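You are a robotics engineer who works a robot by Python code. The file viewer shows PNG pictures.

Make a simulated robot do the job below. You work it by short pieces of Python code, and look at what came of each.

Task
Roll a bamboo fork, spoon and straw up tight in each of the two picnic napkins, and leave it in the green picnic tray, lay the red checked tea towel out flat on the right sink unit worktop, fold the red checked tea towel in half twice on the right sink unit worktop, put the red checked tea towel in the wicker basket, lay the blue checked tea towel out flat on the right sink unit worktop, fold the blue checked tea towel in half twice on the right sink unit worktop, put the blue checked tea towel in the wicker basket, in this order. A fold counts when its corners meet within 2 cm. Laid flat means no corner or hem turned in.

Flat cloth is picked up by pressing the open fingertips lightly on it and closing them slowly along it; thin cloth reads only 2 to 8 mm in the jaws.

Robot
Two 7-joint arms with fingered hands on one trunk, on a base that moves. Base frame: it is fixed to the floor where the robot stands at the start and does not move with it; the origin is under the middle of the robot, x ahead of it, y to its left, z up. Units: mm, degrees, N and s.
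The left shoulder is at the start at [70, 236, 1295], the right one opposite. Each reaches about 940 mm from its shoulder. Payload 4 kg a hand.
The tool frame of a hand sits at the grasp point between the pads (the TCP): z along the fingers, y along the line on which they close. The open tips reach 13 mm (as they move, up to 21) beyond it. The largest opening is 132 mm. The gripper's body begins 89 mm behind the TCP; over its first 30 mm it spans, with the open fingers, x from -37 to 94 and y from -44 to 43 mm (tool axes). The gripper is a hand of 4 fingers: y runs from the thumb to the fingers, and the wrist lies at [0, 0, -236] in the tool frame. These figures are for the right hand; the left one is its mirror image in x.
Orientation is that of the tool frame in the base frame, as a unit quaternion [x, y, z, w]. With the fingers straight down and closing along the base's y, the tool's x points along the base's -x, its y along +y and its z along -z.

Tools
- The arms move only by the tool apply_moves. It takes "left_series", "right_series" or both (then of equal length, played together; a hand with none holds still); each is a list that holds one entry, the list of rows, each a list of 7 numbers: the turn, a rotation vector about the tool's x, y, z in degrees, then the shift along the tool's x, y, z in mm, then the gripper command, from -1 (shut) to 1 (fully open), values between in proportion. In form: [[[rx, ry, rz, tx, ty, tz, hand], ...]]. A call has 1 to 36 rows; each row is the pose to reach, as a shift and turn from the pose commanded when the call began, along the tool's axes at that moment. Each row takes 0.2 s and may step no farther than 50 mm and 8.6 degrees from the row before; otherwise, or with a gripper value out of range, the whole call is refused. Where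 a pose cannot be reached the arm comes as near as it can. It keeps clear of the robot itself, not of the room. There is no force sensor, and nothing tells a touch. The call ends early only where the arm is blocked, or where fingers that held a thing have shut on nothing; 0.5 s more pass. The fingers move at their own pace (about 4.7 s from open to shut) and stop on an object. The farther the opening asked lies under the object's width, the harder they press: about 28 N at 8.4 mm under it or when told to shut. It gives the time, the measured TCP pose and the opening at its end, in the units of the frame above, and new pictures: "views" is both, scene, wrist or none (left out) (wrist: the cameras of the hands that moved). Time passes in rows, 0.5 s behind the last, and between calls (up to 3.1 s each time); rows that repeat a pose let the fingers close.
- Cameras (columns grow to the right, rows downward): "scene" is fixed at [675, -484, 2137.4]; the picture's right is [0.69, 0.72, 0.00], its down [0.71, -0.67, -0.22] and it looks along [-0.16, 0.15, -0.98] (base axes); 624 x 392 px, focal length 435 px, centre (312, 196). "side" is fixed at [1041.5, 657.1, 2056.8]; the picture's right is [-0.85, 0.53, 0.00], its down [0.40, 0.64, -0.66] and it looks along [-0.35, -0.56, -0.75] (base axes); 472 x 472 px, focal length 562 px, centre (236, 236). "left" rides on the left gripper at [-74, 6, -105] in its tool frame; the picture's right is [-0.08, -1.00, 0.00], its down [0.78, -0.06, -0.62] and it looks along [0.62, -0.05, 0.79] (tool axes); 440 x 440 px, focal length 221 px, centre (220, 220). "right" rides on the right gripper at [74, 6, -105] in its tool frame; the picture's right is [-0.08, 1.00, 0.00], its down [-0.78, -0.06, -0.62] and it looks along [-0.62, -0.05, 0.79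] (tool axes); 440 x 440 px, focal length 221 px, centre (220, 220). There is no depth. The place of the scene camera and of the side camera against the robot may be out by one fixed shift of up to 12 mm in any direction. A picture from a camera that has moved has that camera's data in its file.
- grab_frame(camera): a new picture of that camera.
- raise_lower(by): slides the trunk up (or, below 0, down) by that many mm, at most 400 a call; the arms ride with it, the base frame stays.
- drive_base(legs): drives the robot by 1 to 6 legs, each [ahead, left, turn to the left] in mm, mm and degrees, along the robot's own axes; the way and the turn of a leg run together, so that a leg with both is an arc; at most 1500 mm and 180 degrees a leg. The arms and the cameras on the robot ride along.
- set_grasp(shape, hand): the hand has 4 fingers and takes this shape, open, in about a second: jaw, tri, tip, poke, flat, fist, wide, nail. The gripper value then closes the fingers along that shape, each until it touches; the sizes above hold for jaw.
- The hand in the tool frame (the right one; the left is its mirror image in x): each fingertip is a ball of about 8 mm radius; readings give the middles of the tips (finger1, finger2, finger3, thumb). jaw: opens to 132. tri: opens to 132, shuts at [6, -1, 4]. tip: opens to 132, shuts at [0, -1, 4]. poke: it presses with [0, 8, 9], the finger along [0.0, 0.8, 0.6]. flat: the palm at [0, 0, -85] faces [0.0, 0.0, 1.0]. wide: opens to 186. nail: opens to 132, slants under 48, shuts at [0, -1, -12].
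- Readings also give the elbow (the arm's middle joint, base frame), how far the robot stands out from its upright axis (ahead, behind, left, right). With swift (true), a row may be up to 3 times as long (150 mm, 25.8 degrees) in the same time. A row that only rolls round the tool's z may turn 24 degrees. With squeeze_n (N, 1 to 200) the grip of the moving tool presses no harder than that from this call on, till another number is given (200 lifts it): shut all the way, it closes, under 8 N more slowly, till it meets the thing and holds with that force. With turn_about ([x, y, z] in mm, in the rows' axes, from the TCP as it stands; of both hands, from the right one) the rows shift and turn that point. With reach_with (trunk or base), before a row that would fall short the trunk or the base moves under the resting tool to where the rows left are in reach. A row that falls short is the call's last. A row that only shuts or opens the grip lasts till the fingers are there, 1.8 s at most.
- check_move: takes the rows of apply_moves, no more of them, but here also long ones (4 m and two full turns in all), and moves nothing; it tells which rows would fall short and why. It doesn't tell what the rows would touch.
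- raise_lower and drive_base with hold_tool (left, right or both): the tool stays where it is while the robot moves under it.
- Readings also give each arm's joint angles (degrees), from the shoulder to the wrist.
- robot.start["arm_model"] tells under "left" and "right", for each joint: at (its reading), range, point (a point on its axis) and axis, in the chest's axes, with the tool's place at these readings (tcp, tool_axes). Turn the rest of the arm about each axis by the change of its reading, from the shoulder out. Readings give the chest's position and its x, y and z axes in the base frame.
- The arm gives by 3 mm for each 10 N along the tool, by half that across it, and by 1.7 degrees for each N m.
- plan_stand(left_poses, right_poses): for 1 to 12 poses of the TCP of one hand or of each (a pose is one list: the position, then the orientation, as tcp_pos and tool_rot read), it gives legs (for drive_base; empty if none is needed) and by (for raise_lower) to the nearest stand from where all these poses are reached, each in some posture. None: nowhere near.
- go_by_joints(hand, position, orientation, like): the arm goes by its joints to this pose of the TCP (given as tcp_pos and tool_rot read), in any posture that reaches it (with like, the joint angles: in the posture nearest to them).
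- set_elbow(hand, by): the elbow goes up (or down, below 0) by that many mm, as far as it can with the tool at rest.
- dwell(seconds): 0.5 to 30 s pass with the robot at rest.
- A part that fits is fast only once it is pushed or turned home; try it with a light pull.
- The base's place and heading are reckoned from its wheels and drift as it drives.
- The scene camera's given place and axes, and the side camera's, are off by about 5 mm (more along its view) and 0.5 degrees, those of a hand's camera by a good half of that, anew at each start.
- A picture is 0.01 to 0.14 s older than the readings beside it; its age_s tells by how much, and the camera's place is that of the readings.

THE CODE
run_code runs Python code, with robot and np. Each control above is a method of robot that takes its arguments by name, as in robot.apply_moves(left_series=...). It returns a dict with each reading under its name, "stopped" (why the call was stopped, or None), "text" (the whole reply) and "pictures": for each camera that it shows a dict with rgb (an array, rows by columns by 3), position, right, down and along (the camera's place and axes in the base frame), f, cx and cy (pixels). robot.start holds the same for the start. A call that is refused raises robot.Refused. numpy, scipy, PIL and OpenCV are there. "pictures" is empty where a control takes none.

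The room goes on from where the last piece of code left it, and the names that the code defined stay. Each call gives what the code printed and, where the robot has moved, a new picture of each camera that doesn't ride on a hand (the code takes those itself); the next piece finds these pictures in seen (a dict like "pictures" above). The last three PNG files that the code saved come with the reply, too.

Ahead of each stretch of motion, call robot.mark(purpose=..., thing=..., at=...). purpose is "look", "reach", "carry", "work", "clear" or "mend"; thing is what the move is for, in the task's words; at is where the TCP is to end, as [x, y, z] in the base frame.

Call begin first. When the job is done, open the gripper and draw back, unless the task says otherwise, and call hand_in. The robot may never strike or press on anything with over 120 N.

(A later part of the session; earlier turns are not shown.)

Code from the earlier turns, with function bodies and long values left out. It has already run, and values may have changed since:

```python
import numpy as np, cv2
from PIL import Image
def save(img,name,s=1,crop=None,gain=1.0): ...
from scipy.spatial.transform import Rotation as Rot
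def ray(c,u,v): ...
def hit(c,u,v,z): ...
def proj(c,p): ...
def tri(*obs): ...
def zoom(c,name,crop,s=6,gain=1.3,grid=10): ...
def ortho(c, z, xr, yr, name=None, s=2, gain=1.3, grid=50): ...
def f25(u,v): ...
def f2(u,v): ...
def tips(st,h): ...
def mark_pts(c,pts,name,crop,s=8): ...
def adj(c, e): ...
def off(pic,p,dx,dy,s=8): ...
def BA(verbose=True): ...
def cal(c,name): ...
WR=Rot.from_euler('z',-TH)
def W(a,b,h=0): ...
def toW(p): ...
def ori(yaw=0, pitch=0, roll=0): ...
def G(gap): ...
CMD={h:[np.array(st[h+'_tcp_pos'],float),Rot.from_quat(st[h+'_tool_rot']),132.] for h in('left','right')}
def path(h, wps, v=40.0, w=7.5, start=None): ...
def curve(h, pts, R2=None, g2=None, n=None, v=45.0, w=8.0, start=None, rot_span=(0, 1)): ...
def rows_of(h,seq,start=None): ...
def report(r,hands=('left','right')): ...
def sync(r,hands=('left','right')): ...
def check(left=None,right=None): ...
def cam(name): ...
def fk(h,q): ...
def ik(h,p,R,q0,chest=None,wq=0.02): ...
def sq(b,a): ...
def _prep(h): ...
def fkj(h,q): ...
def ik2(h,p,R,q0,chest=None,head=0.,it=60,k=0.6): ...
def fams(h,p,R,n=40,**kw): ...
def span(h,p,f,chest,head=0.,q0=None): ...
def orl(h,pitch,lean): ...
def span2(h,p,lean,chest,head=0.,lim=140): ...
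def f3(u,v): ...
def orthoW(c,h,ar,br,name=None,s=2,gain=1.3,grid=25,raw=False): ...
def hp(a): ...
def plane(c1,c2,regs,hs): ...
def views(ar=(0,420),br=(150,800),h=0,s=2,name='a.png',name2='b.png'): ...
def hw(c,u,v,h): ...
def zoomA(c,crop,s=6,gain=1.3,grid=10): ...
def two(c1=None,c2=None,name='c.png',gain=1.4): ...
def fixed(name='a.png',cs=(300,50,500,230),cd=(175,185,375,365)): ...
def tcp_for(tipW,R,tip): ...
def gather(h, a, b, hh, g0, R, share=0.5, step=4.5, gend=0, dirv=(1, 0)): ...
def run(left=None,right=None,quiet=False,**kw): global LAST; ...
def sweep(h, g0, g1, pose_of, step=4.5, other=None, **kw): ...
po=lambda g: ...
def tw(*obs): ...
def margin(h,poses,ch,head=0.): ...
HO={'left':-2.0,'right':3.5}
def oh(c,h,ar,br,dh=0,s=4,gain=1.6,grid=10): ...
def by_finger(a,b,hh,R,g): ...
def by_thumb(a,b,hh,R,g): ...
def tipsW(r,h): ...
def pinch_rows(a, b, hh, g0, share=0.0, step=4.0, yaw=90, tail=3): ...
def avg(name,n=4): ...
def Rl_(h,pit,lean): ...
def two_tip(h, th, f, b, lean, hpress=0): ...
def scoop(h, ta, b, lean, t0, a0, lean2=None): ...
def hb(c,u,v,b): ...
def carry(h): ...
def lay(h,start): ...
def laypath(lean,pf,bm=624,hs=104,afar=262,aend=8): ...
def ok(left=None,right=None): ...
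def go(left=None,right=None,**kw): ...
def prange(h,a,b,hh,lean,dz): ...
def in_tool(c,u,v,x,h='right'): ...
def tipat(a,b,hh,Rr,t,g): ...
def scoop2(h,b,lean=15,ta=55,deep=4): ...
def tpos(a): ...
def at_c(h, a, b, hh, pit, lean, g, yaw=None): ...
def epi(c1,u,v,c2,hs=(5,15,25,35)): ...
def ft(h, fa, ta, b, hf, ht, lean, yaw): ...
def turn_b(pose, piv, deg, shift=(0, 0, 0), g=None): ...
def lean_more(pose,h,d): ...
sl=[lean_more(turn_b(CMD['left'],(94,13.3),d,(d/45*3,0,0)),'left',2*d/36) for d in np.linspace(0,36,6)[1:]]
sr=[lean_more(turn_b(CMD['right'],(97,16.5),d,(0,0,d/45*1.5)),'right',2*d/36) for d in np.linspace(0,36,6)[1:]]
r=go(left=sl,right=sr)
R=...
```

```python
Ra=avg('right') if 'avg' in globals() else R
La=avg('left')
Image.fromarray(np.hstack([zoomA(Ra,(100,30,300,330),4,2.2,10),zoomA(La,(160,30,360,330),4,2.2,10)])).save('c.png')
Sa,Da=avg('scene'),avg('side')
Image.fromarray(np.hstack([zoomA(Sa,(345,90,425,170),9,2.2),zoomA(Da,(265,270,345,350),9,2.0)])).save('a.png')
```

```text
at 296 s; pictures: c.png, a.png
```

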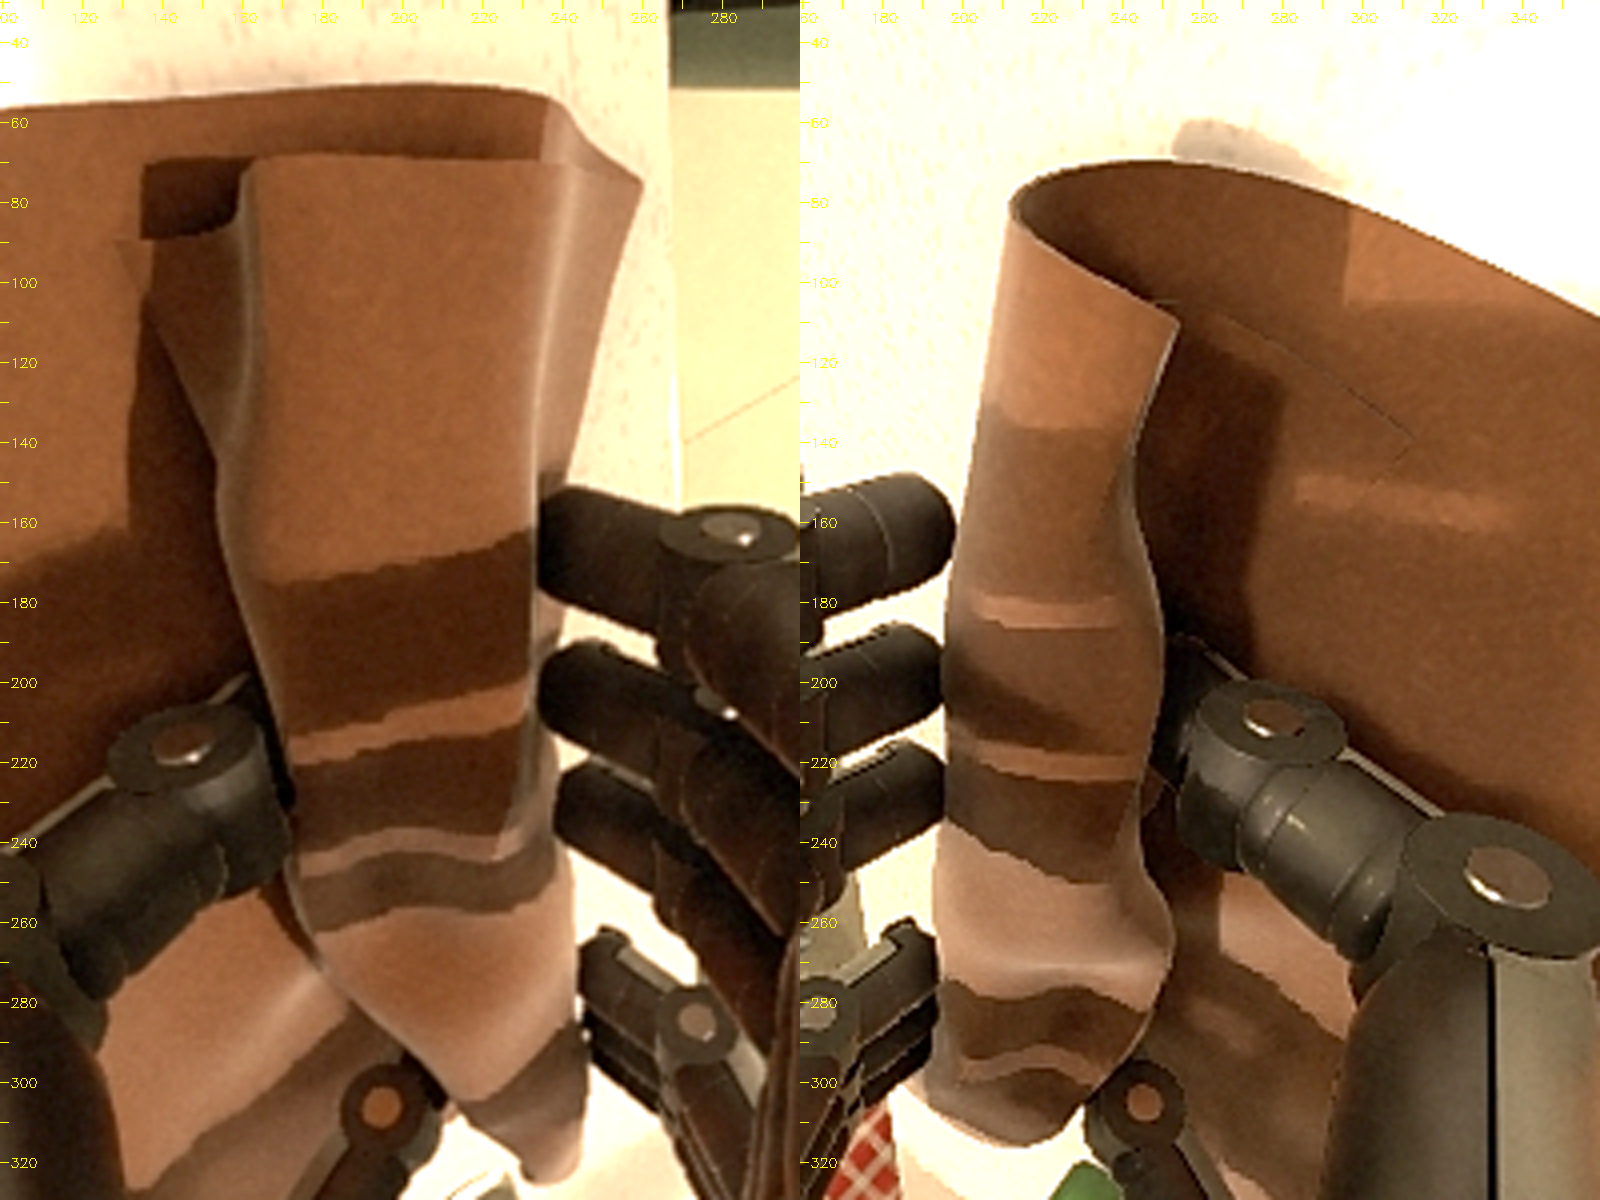

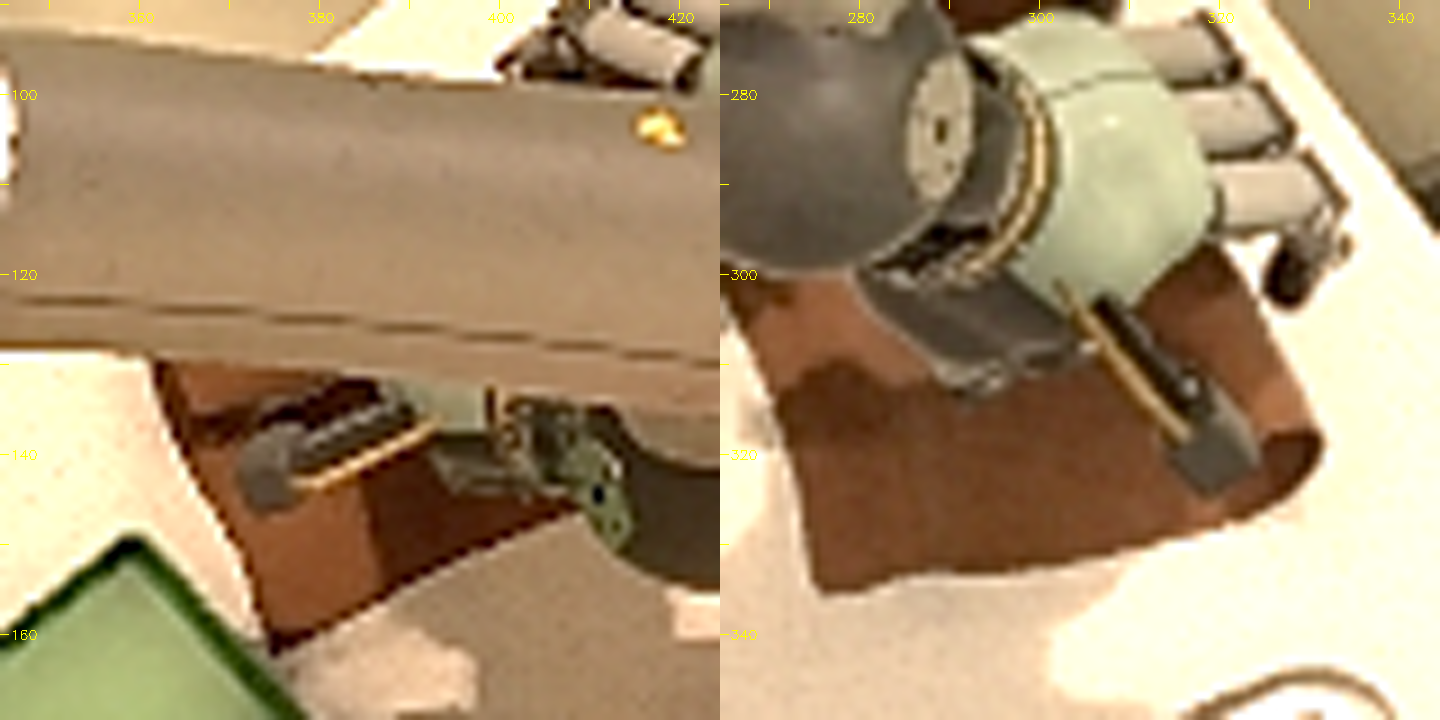

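```python
Lc,Rc=cal(La,'left'),cal(Ra,'right')
print('cams',toW(Lc['position']).round(),toW(Rc['position']).round())
for nm,c,h0,pts in(('L',Lc,-2,[(312,140),(290,170),(260,107),(248,105),(254,110),(212,82),(250,70),(300,80)]),('R',Rc,3.5,[(128,90),(137,110),(152,140),(158,85),(163,69),(235,69),(259,76),(236,54),(200,51)])):
    for u,v in pts: print(nm,(u,v),[tuple(hw(c,u,v,h0+d)[:2]) for d in(1,20,40)])
for nm,c,h0,pts in(('L',Lc,-2,[(196,200),(250,200),(200,160),(242,160),(193,260),(252,265)]),('R',Rc,3.5,[(233,200),(168,200),(233,165),(155,165),(243,260),(175,260)])):
    for u,v in pts: print(nm,(u,v),[tuple(hw(c,u,v,h0+d)[:2]) for d in(10,25,40)])
Dc=cal(Da,'side')
for u,v in[(331.5,319),(329,317.5),(324,319),(330,323),(322,327),(275.5,335)]:
    print('D',(u,v),[tuple(hw(Dc,u,v,d)[:2]) for d in(0,20,40)])
print(tw((Lc,212,82),(Dc,331.5,319)))
```

```text
cams [140. 760. 109.] [123. 485. 123.]
L (312, 140) [(np.float64(116.3), np.float64(714.6)), (np.float64(120.4), np.float64(722.4)), (np.float64(124.7), np.float64(730.6))]
L (290, 170) [(np.float64(110.8), np.float64(695.6)), (np.float64(115.8), np.float64(706.7)), (np.float64(121.1), np.float64(718.4))]
L (260, 107) [(np.float64(86.0), np.float64(722.0)), (np.float64(95.3), np.float64(728.5)), (np.float64(105.1), np.float64(735.4))]
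L (248, 105) [(np.float64(78.9), np.float64(721.2)), (np.float64(89.4), np.float64(727.9)), (np.float64(100.6), np.float64(734.9))]
L (254, 110) [(np.float64(82.9), np.float64(719.7)), (np.float64(92.7), np.float64(726.7)), (np.float64(103.1), np.float64(734.0))]
L (212, 82) [(np.float64(54.5), np.float64(727.1)), (np.float64(69.3), np.float64(732.7)), (np.float64(84.8), np.float64(738.7))]
L (250, 70) [(np.float64(77.3), np.float64(736.5)), (np.float64(88.1), np.float64(740.5)), (np.float64(99.5), np.float64(744.7))]
L (300, 80) [(np.float64(102.6), np.float64(737.0)), (np.float64(109.0), np.float64(741.0)), (np.float64(115.8), np.float64(745.1))]
R (128, 90) [(np.float64(92.3), np.float64(506.4)), (np.float64(97.3), np.float64(502.9)), (np.float64(102.6), np.float64(499.2))]
R (137, 110) [(np.float64(92.2), np.float64(515.3)), (np.float64(97.2), np.float64(510.4)), (np.float64(102.4), np.float64(505.2))]
R (152, 140) [(np.float64(91.1), np.float64(531.2)), (np.float64(96.3), np.float64(523.7)), (np.float64(101.7), np.float64(515.8))]
R (158, 85) [(np.float64(77.7), np.float64(508.8)), (np.float64(85.0), np.float64(504.9)), (np.float64(92.7), np.float64(500.8))]
R (163, 69) [(np.float64(72.7), np.float64(503.5)), (np.float64(80.8), np.float64(500.5)), (np.float64(89.4), np.float64(497.3))]
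R (235, 69) [(np.float64(29.8), np.float64(515.1)), (np.float64(44.8), np.float64(510.2)), (np.float64(60.6), np.float64(505.1))]
R (259, 76) [(np.float64(11.5), np.float64(523.8)), (np.float64(29.5), np.float64(517.5)), (np.float64(48.4), np.float64(510.9))]
R (236, 54) [(np.float64(27.8), np.float64(508.5)), (np.float64(43.2), np.float64(504.7)), (np.float64(59.3), np.float64(500.6))]
R (200, 51) [(np.float64(50.4), np.float64(501.8)), (np.float64(62.1), np.float64(499.0)), (np.float64(74.5), np.float64(496.1))]
L (196, 200) [(np.float64(49.4), np.float64(645.8)), (np.float64(62.9), np.float64(662.7)), (np.float64(76.3), np.float64(679.7))]
L (250, 200) [(np.float64(95.0), np.float64(671.0)), (np.float64(101.7), np.float64(684.2)), (np.float64(108.4), np.float64(697.4))]
L (200, 160) [(np.float64(53.6), np.float64(682.8)), (np.float64(66.4), np.float64(694.3)), (np.float64(79.3), np.float64(705.7))]
L (242, 160) [(np.float64(85.1), np.float64(695.3)), (np.float64(93.2), np.float64(704.9)), (np.float64(101.4), np.float64(714.5))]
L (193, 260) [(np.float64(43.6), np.float64(558.0)), (np.float64(57.9), np.float64(588.0)), (np.float64(72.2), np.float64(618.0))]
L (252, 265) [(np.float64(108.2), np.float64(610.5)), (np.float64(112.9), np.float64(632.7)), (np.float64(117.7), np.float64(654.9))]
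R (233, 200) [(np.float64(53.5), np.float64(593.9)), (np.float64(63.1), np.float64(578.9)), (np.float64(72.7), np.float64(563.9))]
R (168, 200) [(np.float64(98.9), np.float64(563.5)), (np.float64(102.3), np.float64(552.7)), (np.float64(105.6), np.float64(541.9))]
R (233, 165) [(np.float64(48.2), np.float64(565.8)), (np.float64(58.5), np.float64(554.6)), (np.float64(68.8), np.float64(543.5))]
R (155, 165) [(np.float64(97.4), np.float64(540.0)), (np.float64(100.9), np.float64(532.4)), (np.float64(104.5), np.float64(524.8))]
R (243, 260) [(np.float64(55.2), np.float64(673.2)), (np.float64(64.5), np.float64(647.4)), (np.float64(73.9), np.float64(621.5))]
R (175, 260) [(np.float64(112.9), np.float64(612.7)), (np.float64(114.4), np.float64(595.2)), (np.float64(115.8), np.float64(577.6))]
D (331.5, 319) [(np.float64(65.6), np.float64(726.2)), (np.float64(74.8), np.float64(736.1)), (np.float64(83.9), np.float64(745.9))]
D (329, 317.5) [(np.float64(68.7), np.float64(720.0)), (np.float64(77.8), np.float64(729.9)), (np.float64(87.0), np.float64(739.9))]
D (324, 319) [(np.float64(81.8), np.float64(718.4)), (np.float64(90.7), np.float64(728.4)), (np.float64(99.6), np.float64(738.3))]
D (330, 323) [(np.float64(74.8), np.float64(734.2)), (np.float64(83.8), np.float64(743.9)), (np.float64(92.9), np.float64(753.6))]
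D (322, 327) [(np.float64(97.8), np.float64(735.4)), (np.float64(106.4), np.float64(745.1)), (np.float64(115.0), np.float64(754.7))]
D (275.5, 335) [(np.float64(207.4), np.float64(706.6)), (np.float64(214.1), np.float64(716.8)), (np.float64(220.8), np.float64(726.9))]
(array([ 75., 736.,  23.]), [1.8, 1.8])
at 296 s; pictures: none, as the robot has not moved
```

```python
def stroke(h,keys,b,lean,yaw,n):
    # keys: rows of (finger a, finger h, thumb a, thumb h), true heights over the top
    K=np.array(keys,float); t=np.linspace(0,len(K)-1,n+1)[1:]
    from scipy.interpolate import PchipInterpolator as PI
    f=PI(np.arange(len(K)),K)
    bb=np.linspace(b[0],b[1],n+1)[1:] if np.ndim(b) else [b]*n
    ll=np.linspace(lean[0],lean[1],n+1)[1:] if np.ndim(lean) else [lean]*n
    yy=np.linspace(yaw[0],yaw[1],n+1)[1:] if np.ndim(yaw) else [yaw]*n
    return [ft(h,k[0],k[2],b_,k[1]+HO[h],k[3]+HO[h],l_,y_) for k,b_,l_,y_ in zip(f(t),bb,ll,yy)]
def steps(h,s):
    p,Rr,g=CMD[h]; o=[]
    for p2,R2,g2 in s:
        o.append((round(float(np.linalg.norm(p2-p))),round(float(np.degrees((Rr.inv()*R2).magnitude())),1),round(g2))); p,Rr,g=p2,R2,g2
    return o
kl=[(62,38,99,13),(70,32,113,14),(80,30,130,15),(92,30,148,16),(104,29,166,17),(116,27,181,18),(126,24,192,18)]
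kr=[(59,40,97,14),(67,32,110,14),(77,30,127,15),(88,30,144,16),(99,29,161,17),(110,27,175,18),(119,24,185,18)]
sl=stroke('left',kl,671.5,(7,5),(89,88),12); sr=stroke('right',kr,(570,571),(7,5),(84,86),12)
print(steps('left',sl)); print(steps('right',sr))
robot.mark(purpose='work',thing='brown picnic napkin',at=[float(x) for x in W(155,620,25)])
r=go(left=sl,right=sr)
if r:
    print(tipsW(r,'left'),tipsW(r,'right'))
    R,L=two(); S,D=fixed(cs=(330,40,480,190), cd=(230,220,380,370))
```

```text
[(5, 7.9, 27), (5, 4.9, 29), (6, 3.6, 31), (7, 2.5, 34), (7, 1.5, 37), (8, 1.3, 40), (7, 1.6, 43), (7, 1.6, 45), (7, 1.6, 47), (6, 1.5, 48), (6, 1.3, 48), (5, 1.4, 48)]
[(5, 8.5, 27), (5, 4.8, 29), (6, 3.5, 31), (7, 2.6, 34), (7, 1.5, 37), (7, 1.3, 40), (7, 1.6, 43), (7, 1.6, 45), (6, 1.6, 47), (6, 1.5, 48), (5, 1.3, 48), (4, 1.5, 48)]
left W [158.6 671.6  23.5] err [ 0.1 -0.3 -0.1] rot err [ 0.1  0.  -0. ] gap 47.5 jaw
   tips [[-23.1, 32.3, 5.0], [0.5, 32.0, 5.1], [22.6, 32.4, 5.8], [0.2, -33.8, 3.0]] tip h [19.9 21.8 23.1 17.1]
   q [103.8, 16.7, -122.4, 84.7, -61.3, 23.2, -28.9] elbow [404.2, 310.0, 1360.0]
right W [151.5 571.7  29. ] err [ 0.   1.  -0.1] rot err [ 0.1 -0.  -0.2] gap 46.2 jaw
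   tips [[22.9, 32.3, 5.1], [0.4, 31.0, 6.3], [-23.5, 31.5, 6.4], [-0.5, -33.4, 4.0]] tip h [25.3 25.9 28.  21.6]
   q [103.8, 8.8, -119.9, 85.2, -58.3, 21.9, -2.0] elbow [411.1, -261.9, 1362.9]
t 298.9 chest [5.6, 0.5, 1295.0] stopped None
[[126.6 695.3  19.9]
 [126.3 671.7  21.8]
 [125.2 649.7  23.1]
 [191.9 670.   17.1]] [[117.2 551.5  25.3]
 [120.1 573.9  25.9]
 [121.4 597.7  28. ]
 [184.3 570.3  21.6]]
at 299 s; pictures: scene, side, c.png, a.png
```

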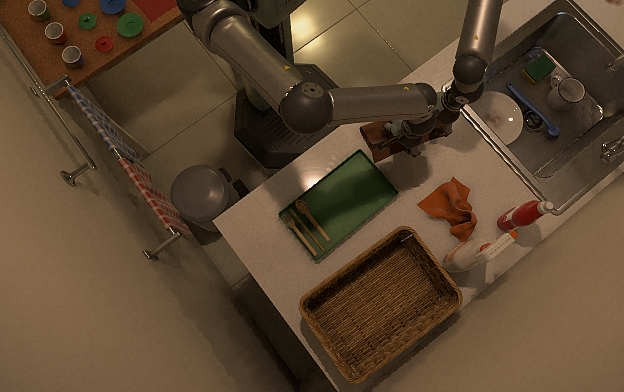

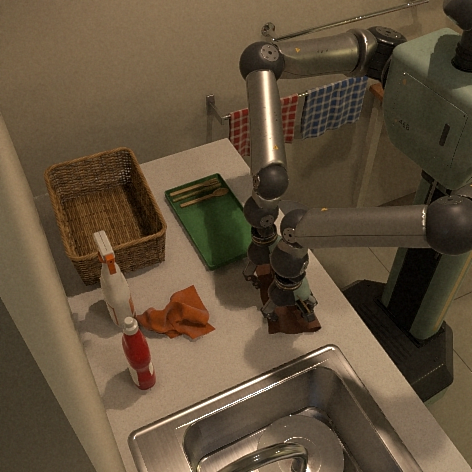

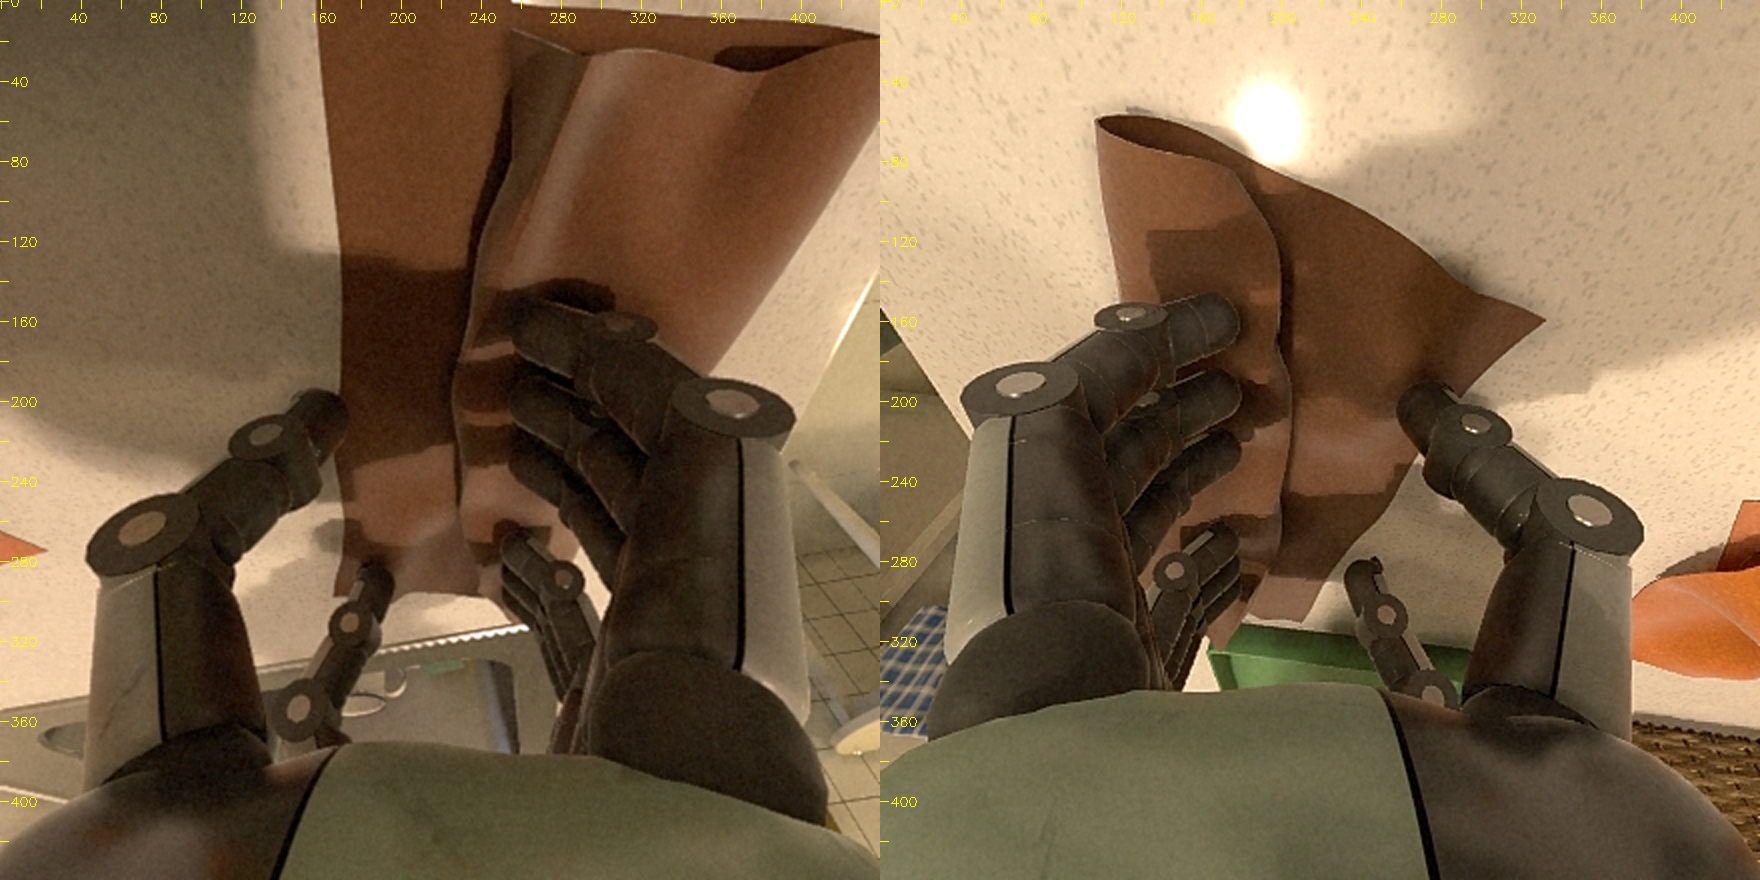

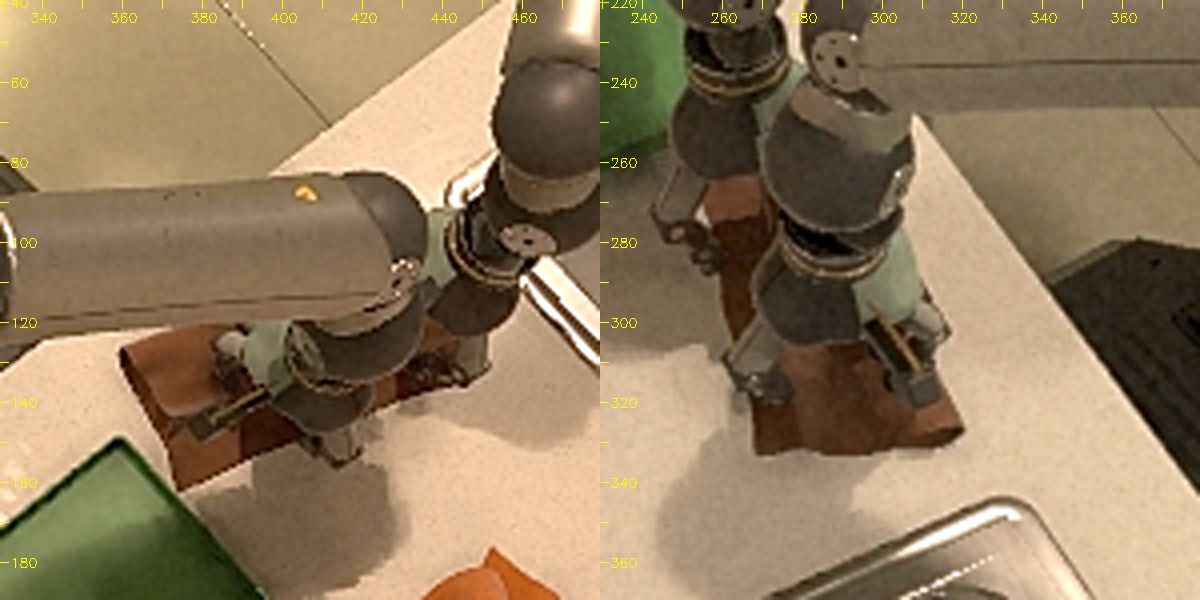

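```python
Ra,La=avg('right'),avg('left')
Image.fromarray(np.hstack([zoomA(Ra,(200,0,440,300),4,2.0,10),zoomA(La,(90,30,290,330),4,2.0,10)])).save('c.png')
Image.fromarray(np.vstack([oh(La,'left',(30,240),(460,770),dh=12,s=3),oh(Ra,'right',(30,240),(460,770),dh=12,s=3)])).save('b.png')
Sa,Da=avg('scene'),avg('side')
Image.fromarray(np.hstack([zoomA(Sa,(345,100,425,180),9,2.2),zoomA(Da,(255,270,335,350),9,2.0)])).save('a.png')
```

```text
at 299 s; pictures: c.png, b.png, a.png
```

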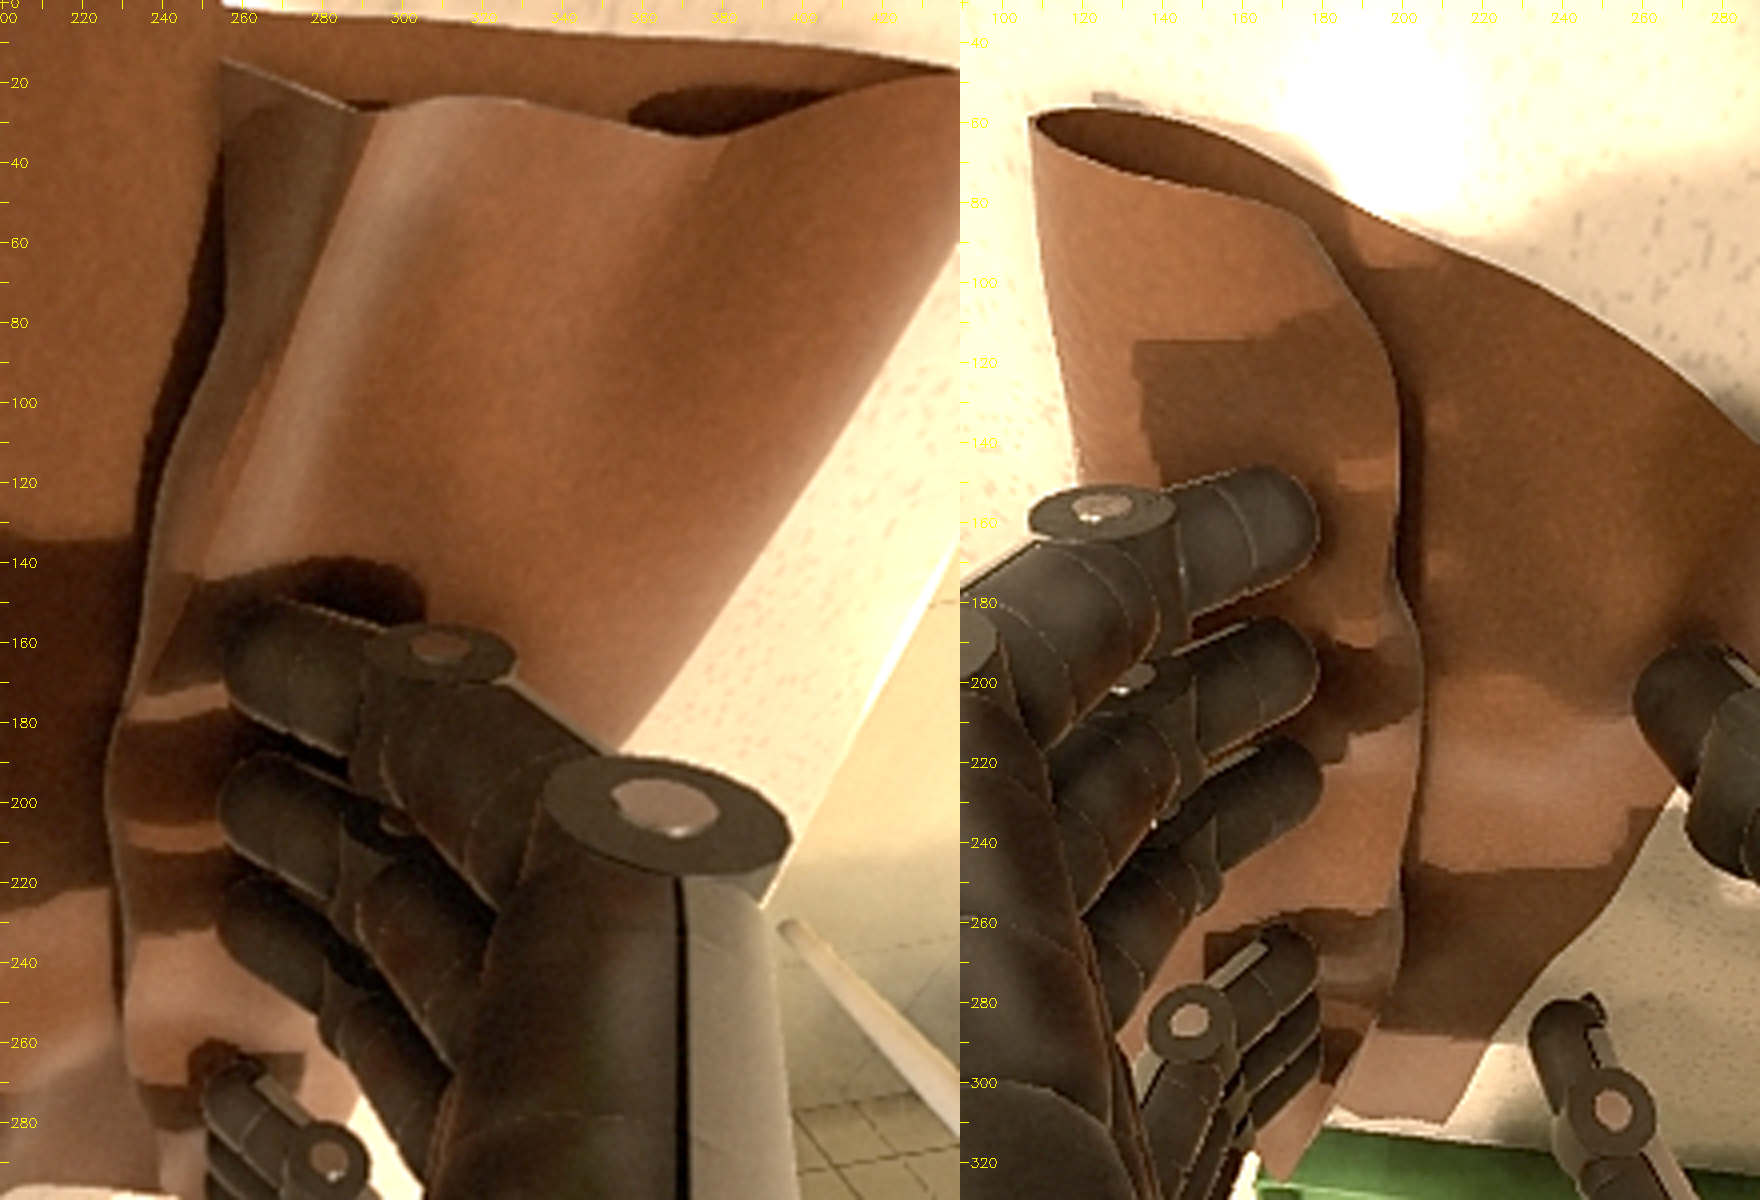

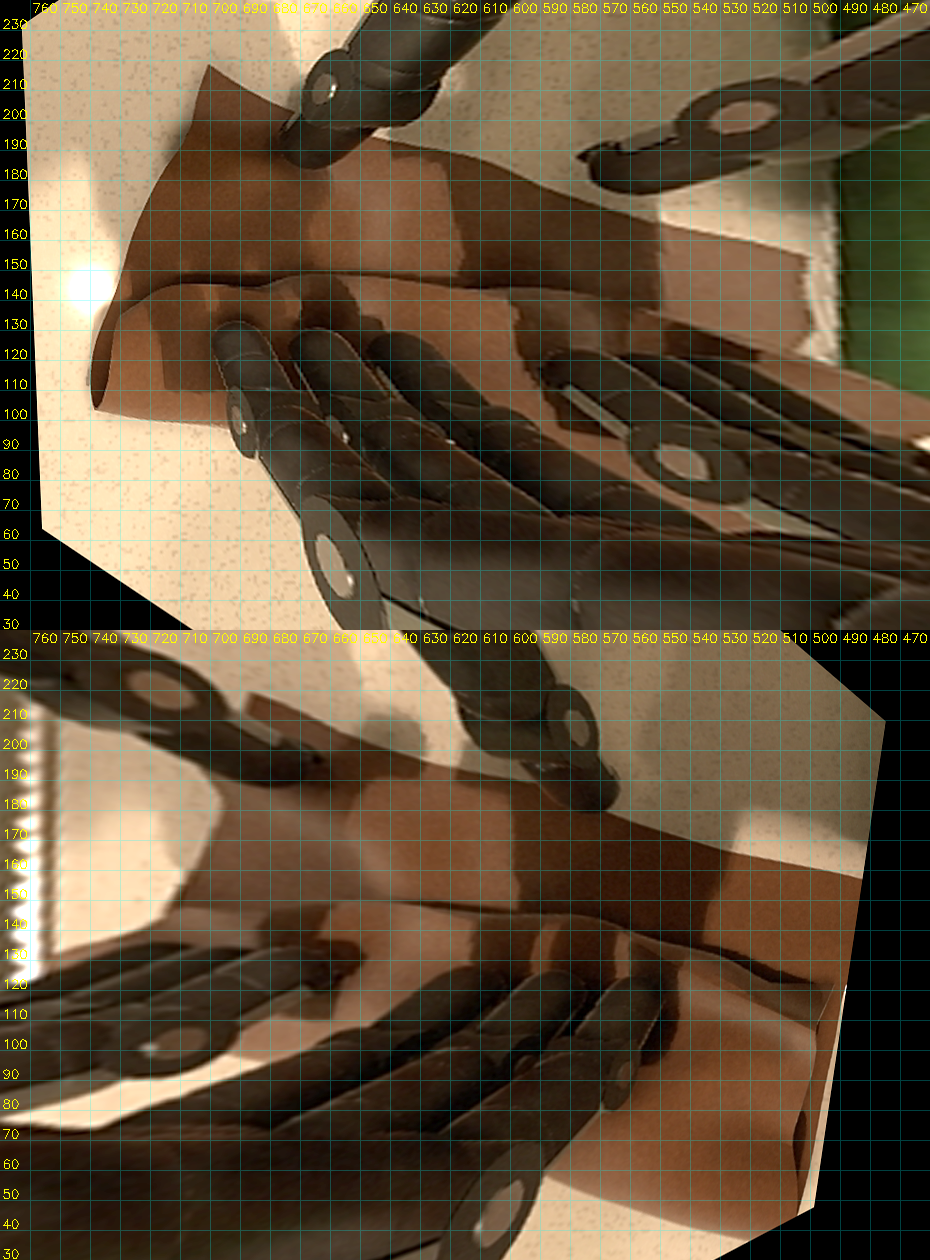

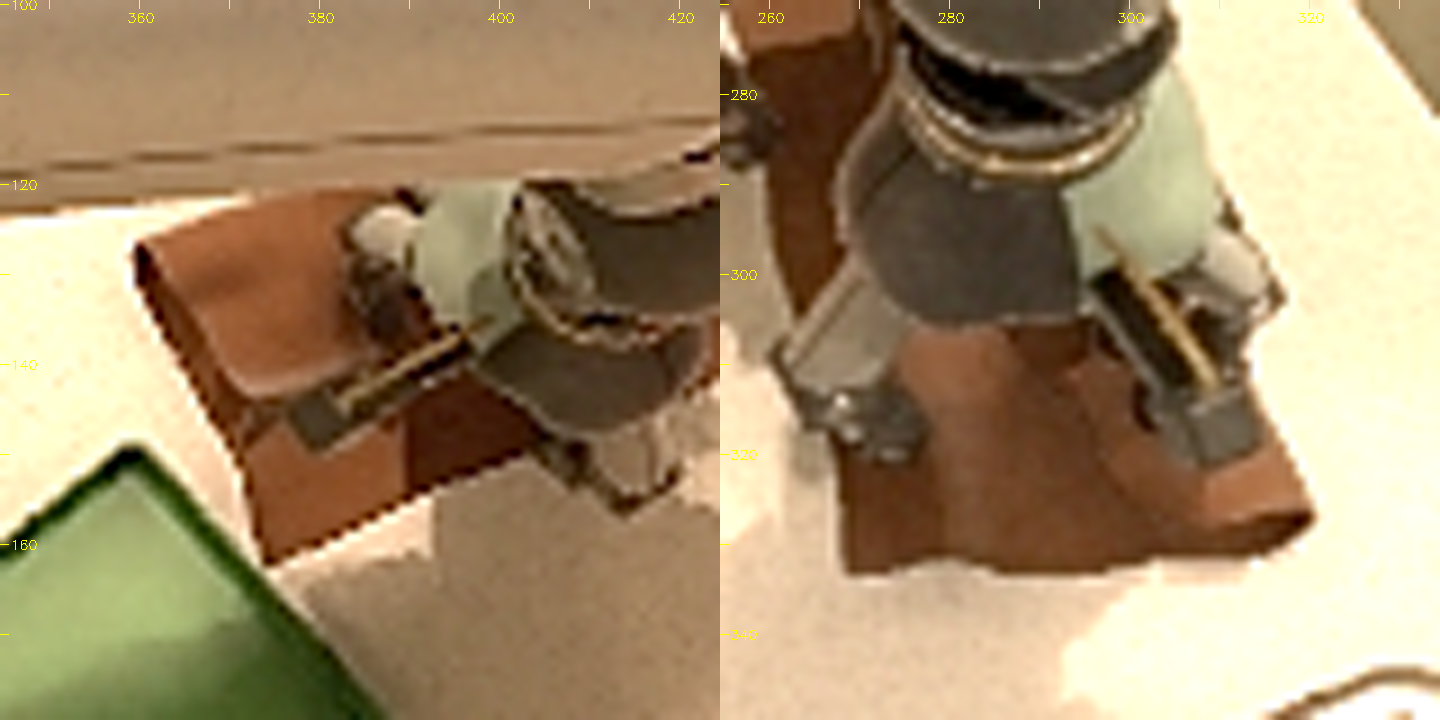

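```python
from scipy.interpolate import PchipInterpolator as PI
def ft2(h,F,T,lean):
    # pose from the middle finger's tip F and the thumb's tip T, each (a,b,true h)
    F=np.array(F,float)+[0,0,HO[h]]; T=np.array(T,float)+[0,0,HO[h]]; d=T-F; Ln=np.linalg.norm(d)
    yaw=np.degrees(np.arctan2(d[1],d[0])); pit=-np.degrees(np.arctan2(d[2]-1.0,np.hypot(d[0],d[1])))
    Rr=Rot.from_euler('z',yaw,degrees=True)*WR*Rot.from_euler('y',pit,degrees=True)*WR.inv()*ori(90,0,lean if h=='left' else -lean)
    return (W(*((F+T)/2))-Rr.apply([0,-1,4.5]),Rr,float(max(Ln-18,0)))
def keys2(h,K,n,lean=5):
    K=np.array(K,float); f=PI(np.arange(len(K)),K); t=np.linspace(0,len(K)-1,n+1)[1:]
    ll=np.linspace(lean[0],lean[1],n+1)[1:] if np.ndim(lean) else [lean]*n
    return [ft2(h,k[:3],k[3:],l_) for k,l_ in zip(f(t),ll)]
def tipsT(r,h):
    t=toW(tips(r,h)); t[:,2]-=HO[h]; return t.round(1)
def now(h):
    p,Rr,g=CMD[h]; F=toW(p+Rr.apply([0,g/2+8,5])); T=toW(p+Rr.apply([0,-g/2-10,4])); F[2]-=HO[h]; T[2]-=HO[h]; return [*F,*T]
print(np.round(now('left'),1),np.round(now('right'),1))
sl=keys2('left',[now('left'),(130,672,29,192,670,19),(137,672,26,192,670,13),(137,672,20,192,670,7)],6,5)
sr=keys2('right',[now('right'),(123,573,27,177,571,19),(128,573,22,169,571,13),(128,573,13,168,571,6.5)],6,5)
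L0,L1=np.array((137,672,20,192,670,7.)),np.array((69,685,18,212,700,7.))
R0,R1=np.array((128,573,13,168,571,6.5)),np.array((94,587,13,222,598,6.5))
tt=np.linspace(0,1,19)[1:]
pl=[ft2('left',*(np.split(L0+(L1-L0)*t,2)),5) for t in tt]; pr=[ft2('right',*(np.split(R0+(R1-R0)*t,2)),5) for t in tt]
print(steps('left',sl+pl)); print(steps('right',sr+pr))
print(ok(sl+pl,sr+pr))
robot.mark(purpose='mend',thing='brown picnic napkin',at=[float(x) for x in W(150,640,15)])
r=go(left=sl+pl[:9],right=sr+pr[:9])
if r:
    print(tipsT(r,'left'),tipsT(r,'right'))
    R,L=two(); S,D=fixed(cs=(330,60,480,210), cd=(220,220,370,370))
```

```text
[126.  672.6  24.  192.  670.4  18. ] [119.1 573.3  24.  184.9 568.7  18. ]
[(3, 2.6, 47), (1, 1.4, 45), (3, 1.9, 41), (3, 2.3, 39), (3, 0.4, 39), (3, 0.4, 39), (2, 1.6, 43), (2, 1.4, 48), (2, 1.2, 53), (2, 1.0, 58), (2, 0.9, 62), (2, 0.8, 67), (2, 0.7, 72), (2, 0.7, 77), (2, 0.6, 82), (2, 0.5, 87), (2, 0.5, 92), (2, 0.4, 97), (2, 0.4, 102), (2, 0.4, 106), (2, 0.3, 111), (2, 0.3, 116), (2, 0.3, 121), (2, 0.3, 126)]
[(2, 2.4, 43), (1, 1.5, 37), (2, 2.2, 29), (4, 2.1, 24), (4, 0.8, 23), (4, 2.3, 23), (1, 1.7, 27), (1, 1.3, 32), (1, 1.1, 37), (1, 0.9, 42), (1, 0.8, 47), (1, 0.7, 52), (1, 0.6, 57), (1, 0.5, 61), (1, 0.5, 66), (1, 0.4, 71), (1, 0.4, 76), (1, 0.3, 81), (1, 0.3, 86), (1, 0.3, 91), (1, 0.2, 96), (1, 0.2, 101), (1, 0.2, 106), (1, 0.2, 111)]
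True
left W [151.6 681.8  17.8] err [-0.5 -0.3  2.2] rot err [ 0.3  0.  -0.2] gap 82.9 jaw
   tips [[-22.4, 48.1, 5.4], [-0.2, 54.0, 5.3], [22.6, 48.0, 6.1], [-0.6, -55.6, 3.2]] tip h [16.6 19.3 19.8  7.6]
   q [102.5, 19.0, -121.2, 85.5, -62.3, 22.3, -24.6] elbow [403.0, 323.0, 1352.2]
right W [152.  582.8  19.2] err [-0.4  0.9  1.4] rot err [ 0.2  0.  -0.2] gap 71.3 jaw
   tips [[22.4, 41.2, 5.2], [0.1, 41.2, 5.5], [-22.8, 41.4, 5.1], [0.1, -49.3, 2.9]] tip h [15.6 17.2 19.7 12.1]
   q [103.2, 5.9, -121.3, 82.9, -57.3, 22.0, -8.3] elbow [412.9, -245.0, 1359.0]
t 302.7 chest [4.2, 0.1, 1295.0] stopped None
[[101.5 700.2  18.6]
 [ 97.5 677.8  21.3]
 [105.1 655.5  21.8]
 [206.1 685.9   9.6]] [[111.6 558.5  12.1]
 [110.5 580.8  13.7]
 [109.2 603.5  16.2]
 [200.8 585.7   8.6]]
at 304 s; pictures: scene, side, c.png, a.png
```

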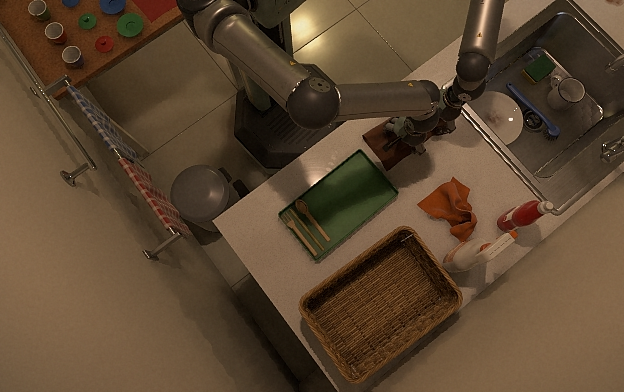

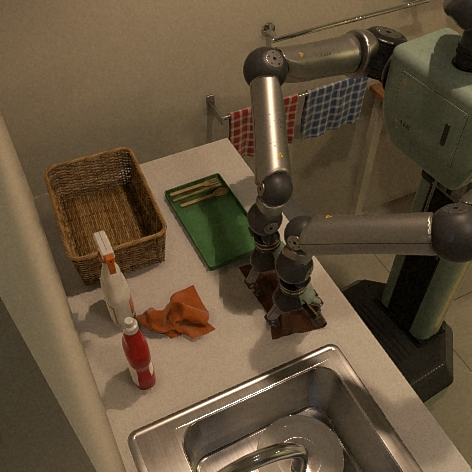

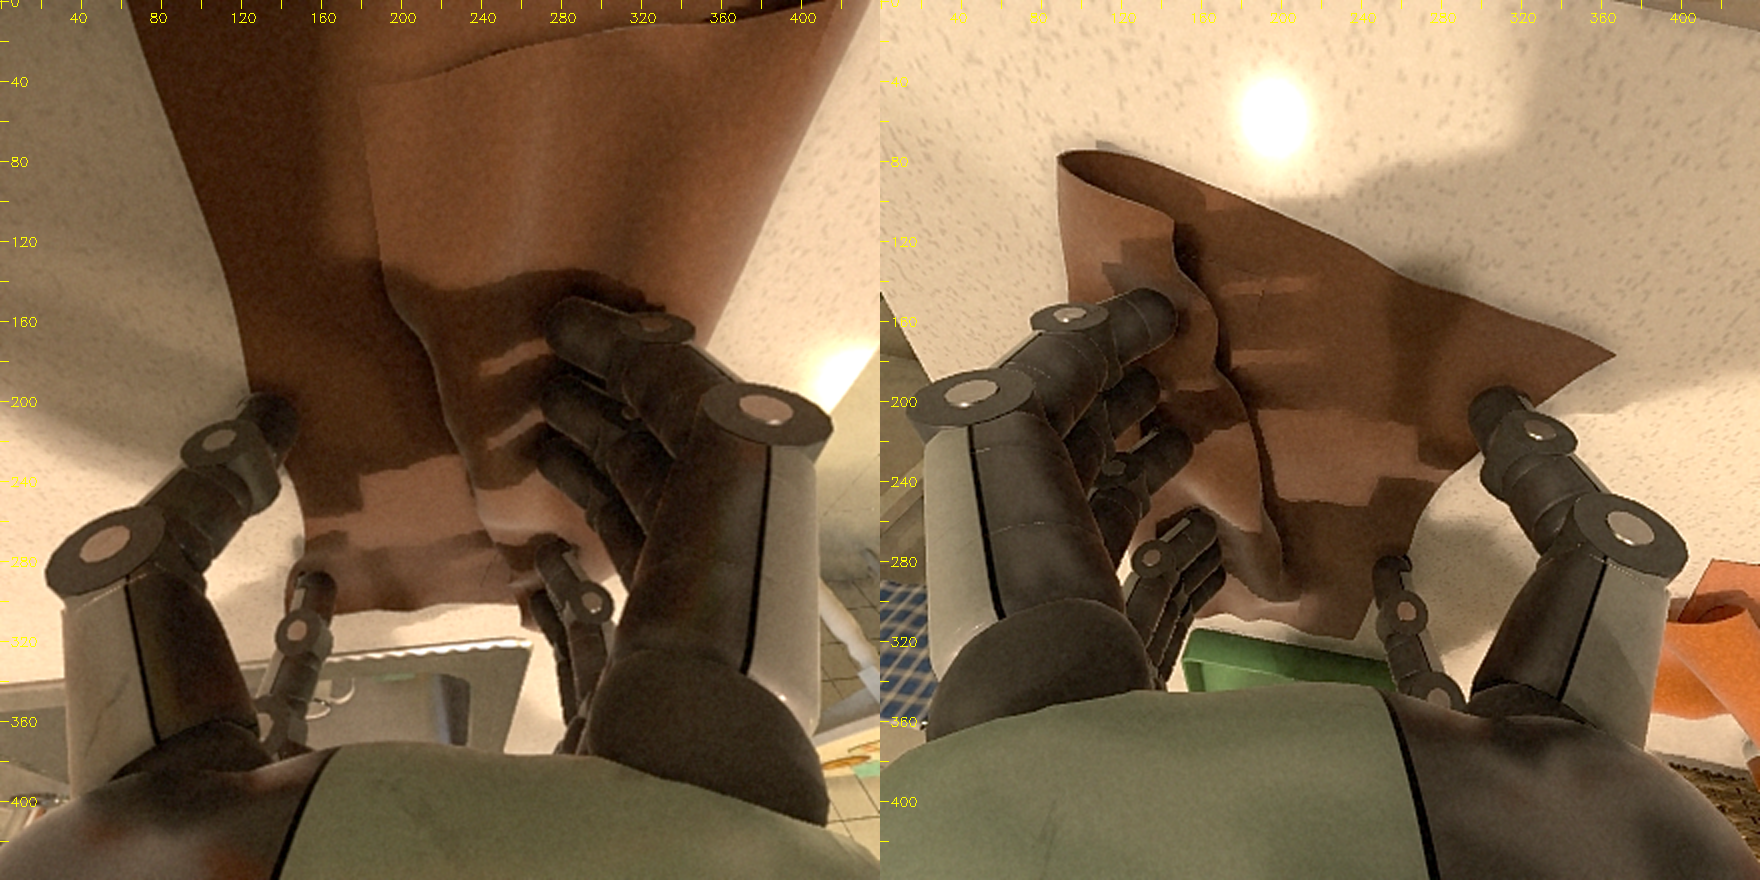

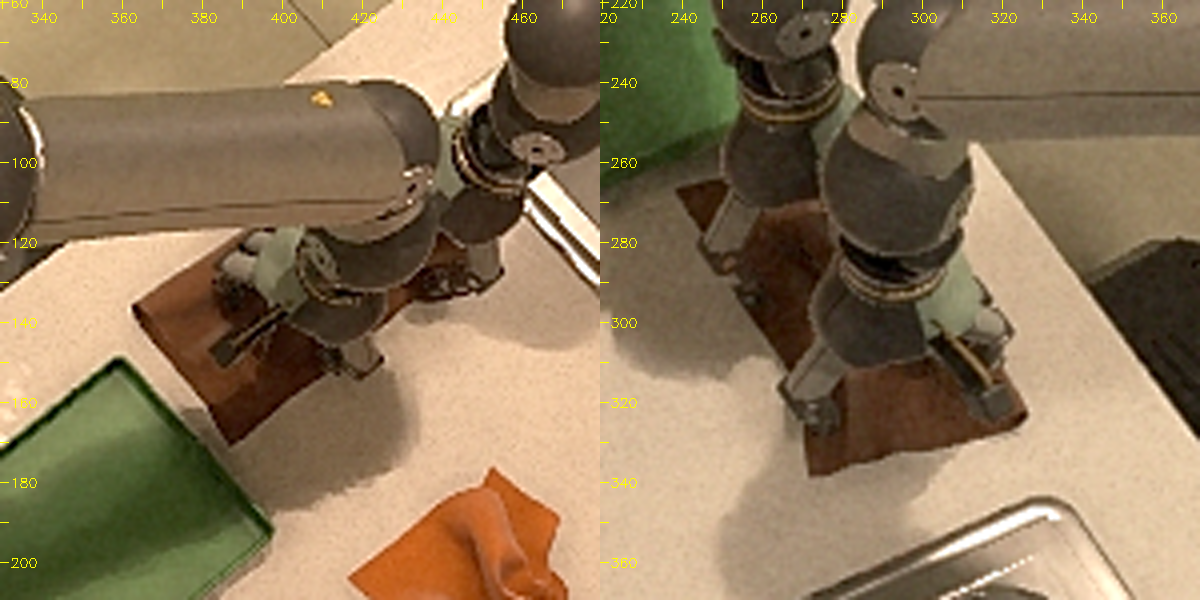

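```python
Ra,La=avg('right'),avg('left')
Image.fromarray(np.hstack([zoomA(Ra,(160,0,400,330),4,2.0,10),zoomA(La,(80,30,280,360),4,2.0,10)])).save('c.png')
Image.fromarray(np.vstack([oh(La,'left',(30,250),(460,770),dh=6,s=3),oh(Ra,'right',(30,250),(460,770),dh=6,s=3)])).save('b.png')
Sa,Da=avg('scene'),avg('side')
Image.fromarray(np.hstack([zoomA(Sa,(345,100,425,180),9,2.2),zoomA(Da,(255,270,335,350),9,2.0)])).save('a.png')
```

```text
at 305 s; pictures: c.png, b.png, a.png
```

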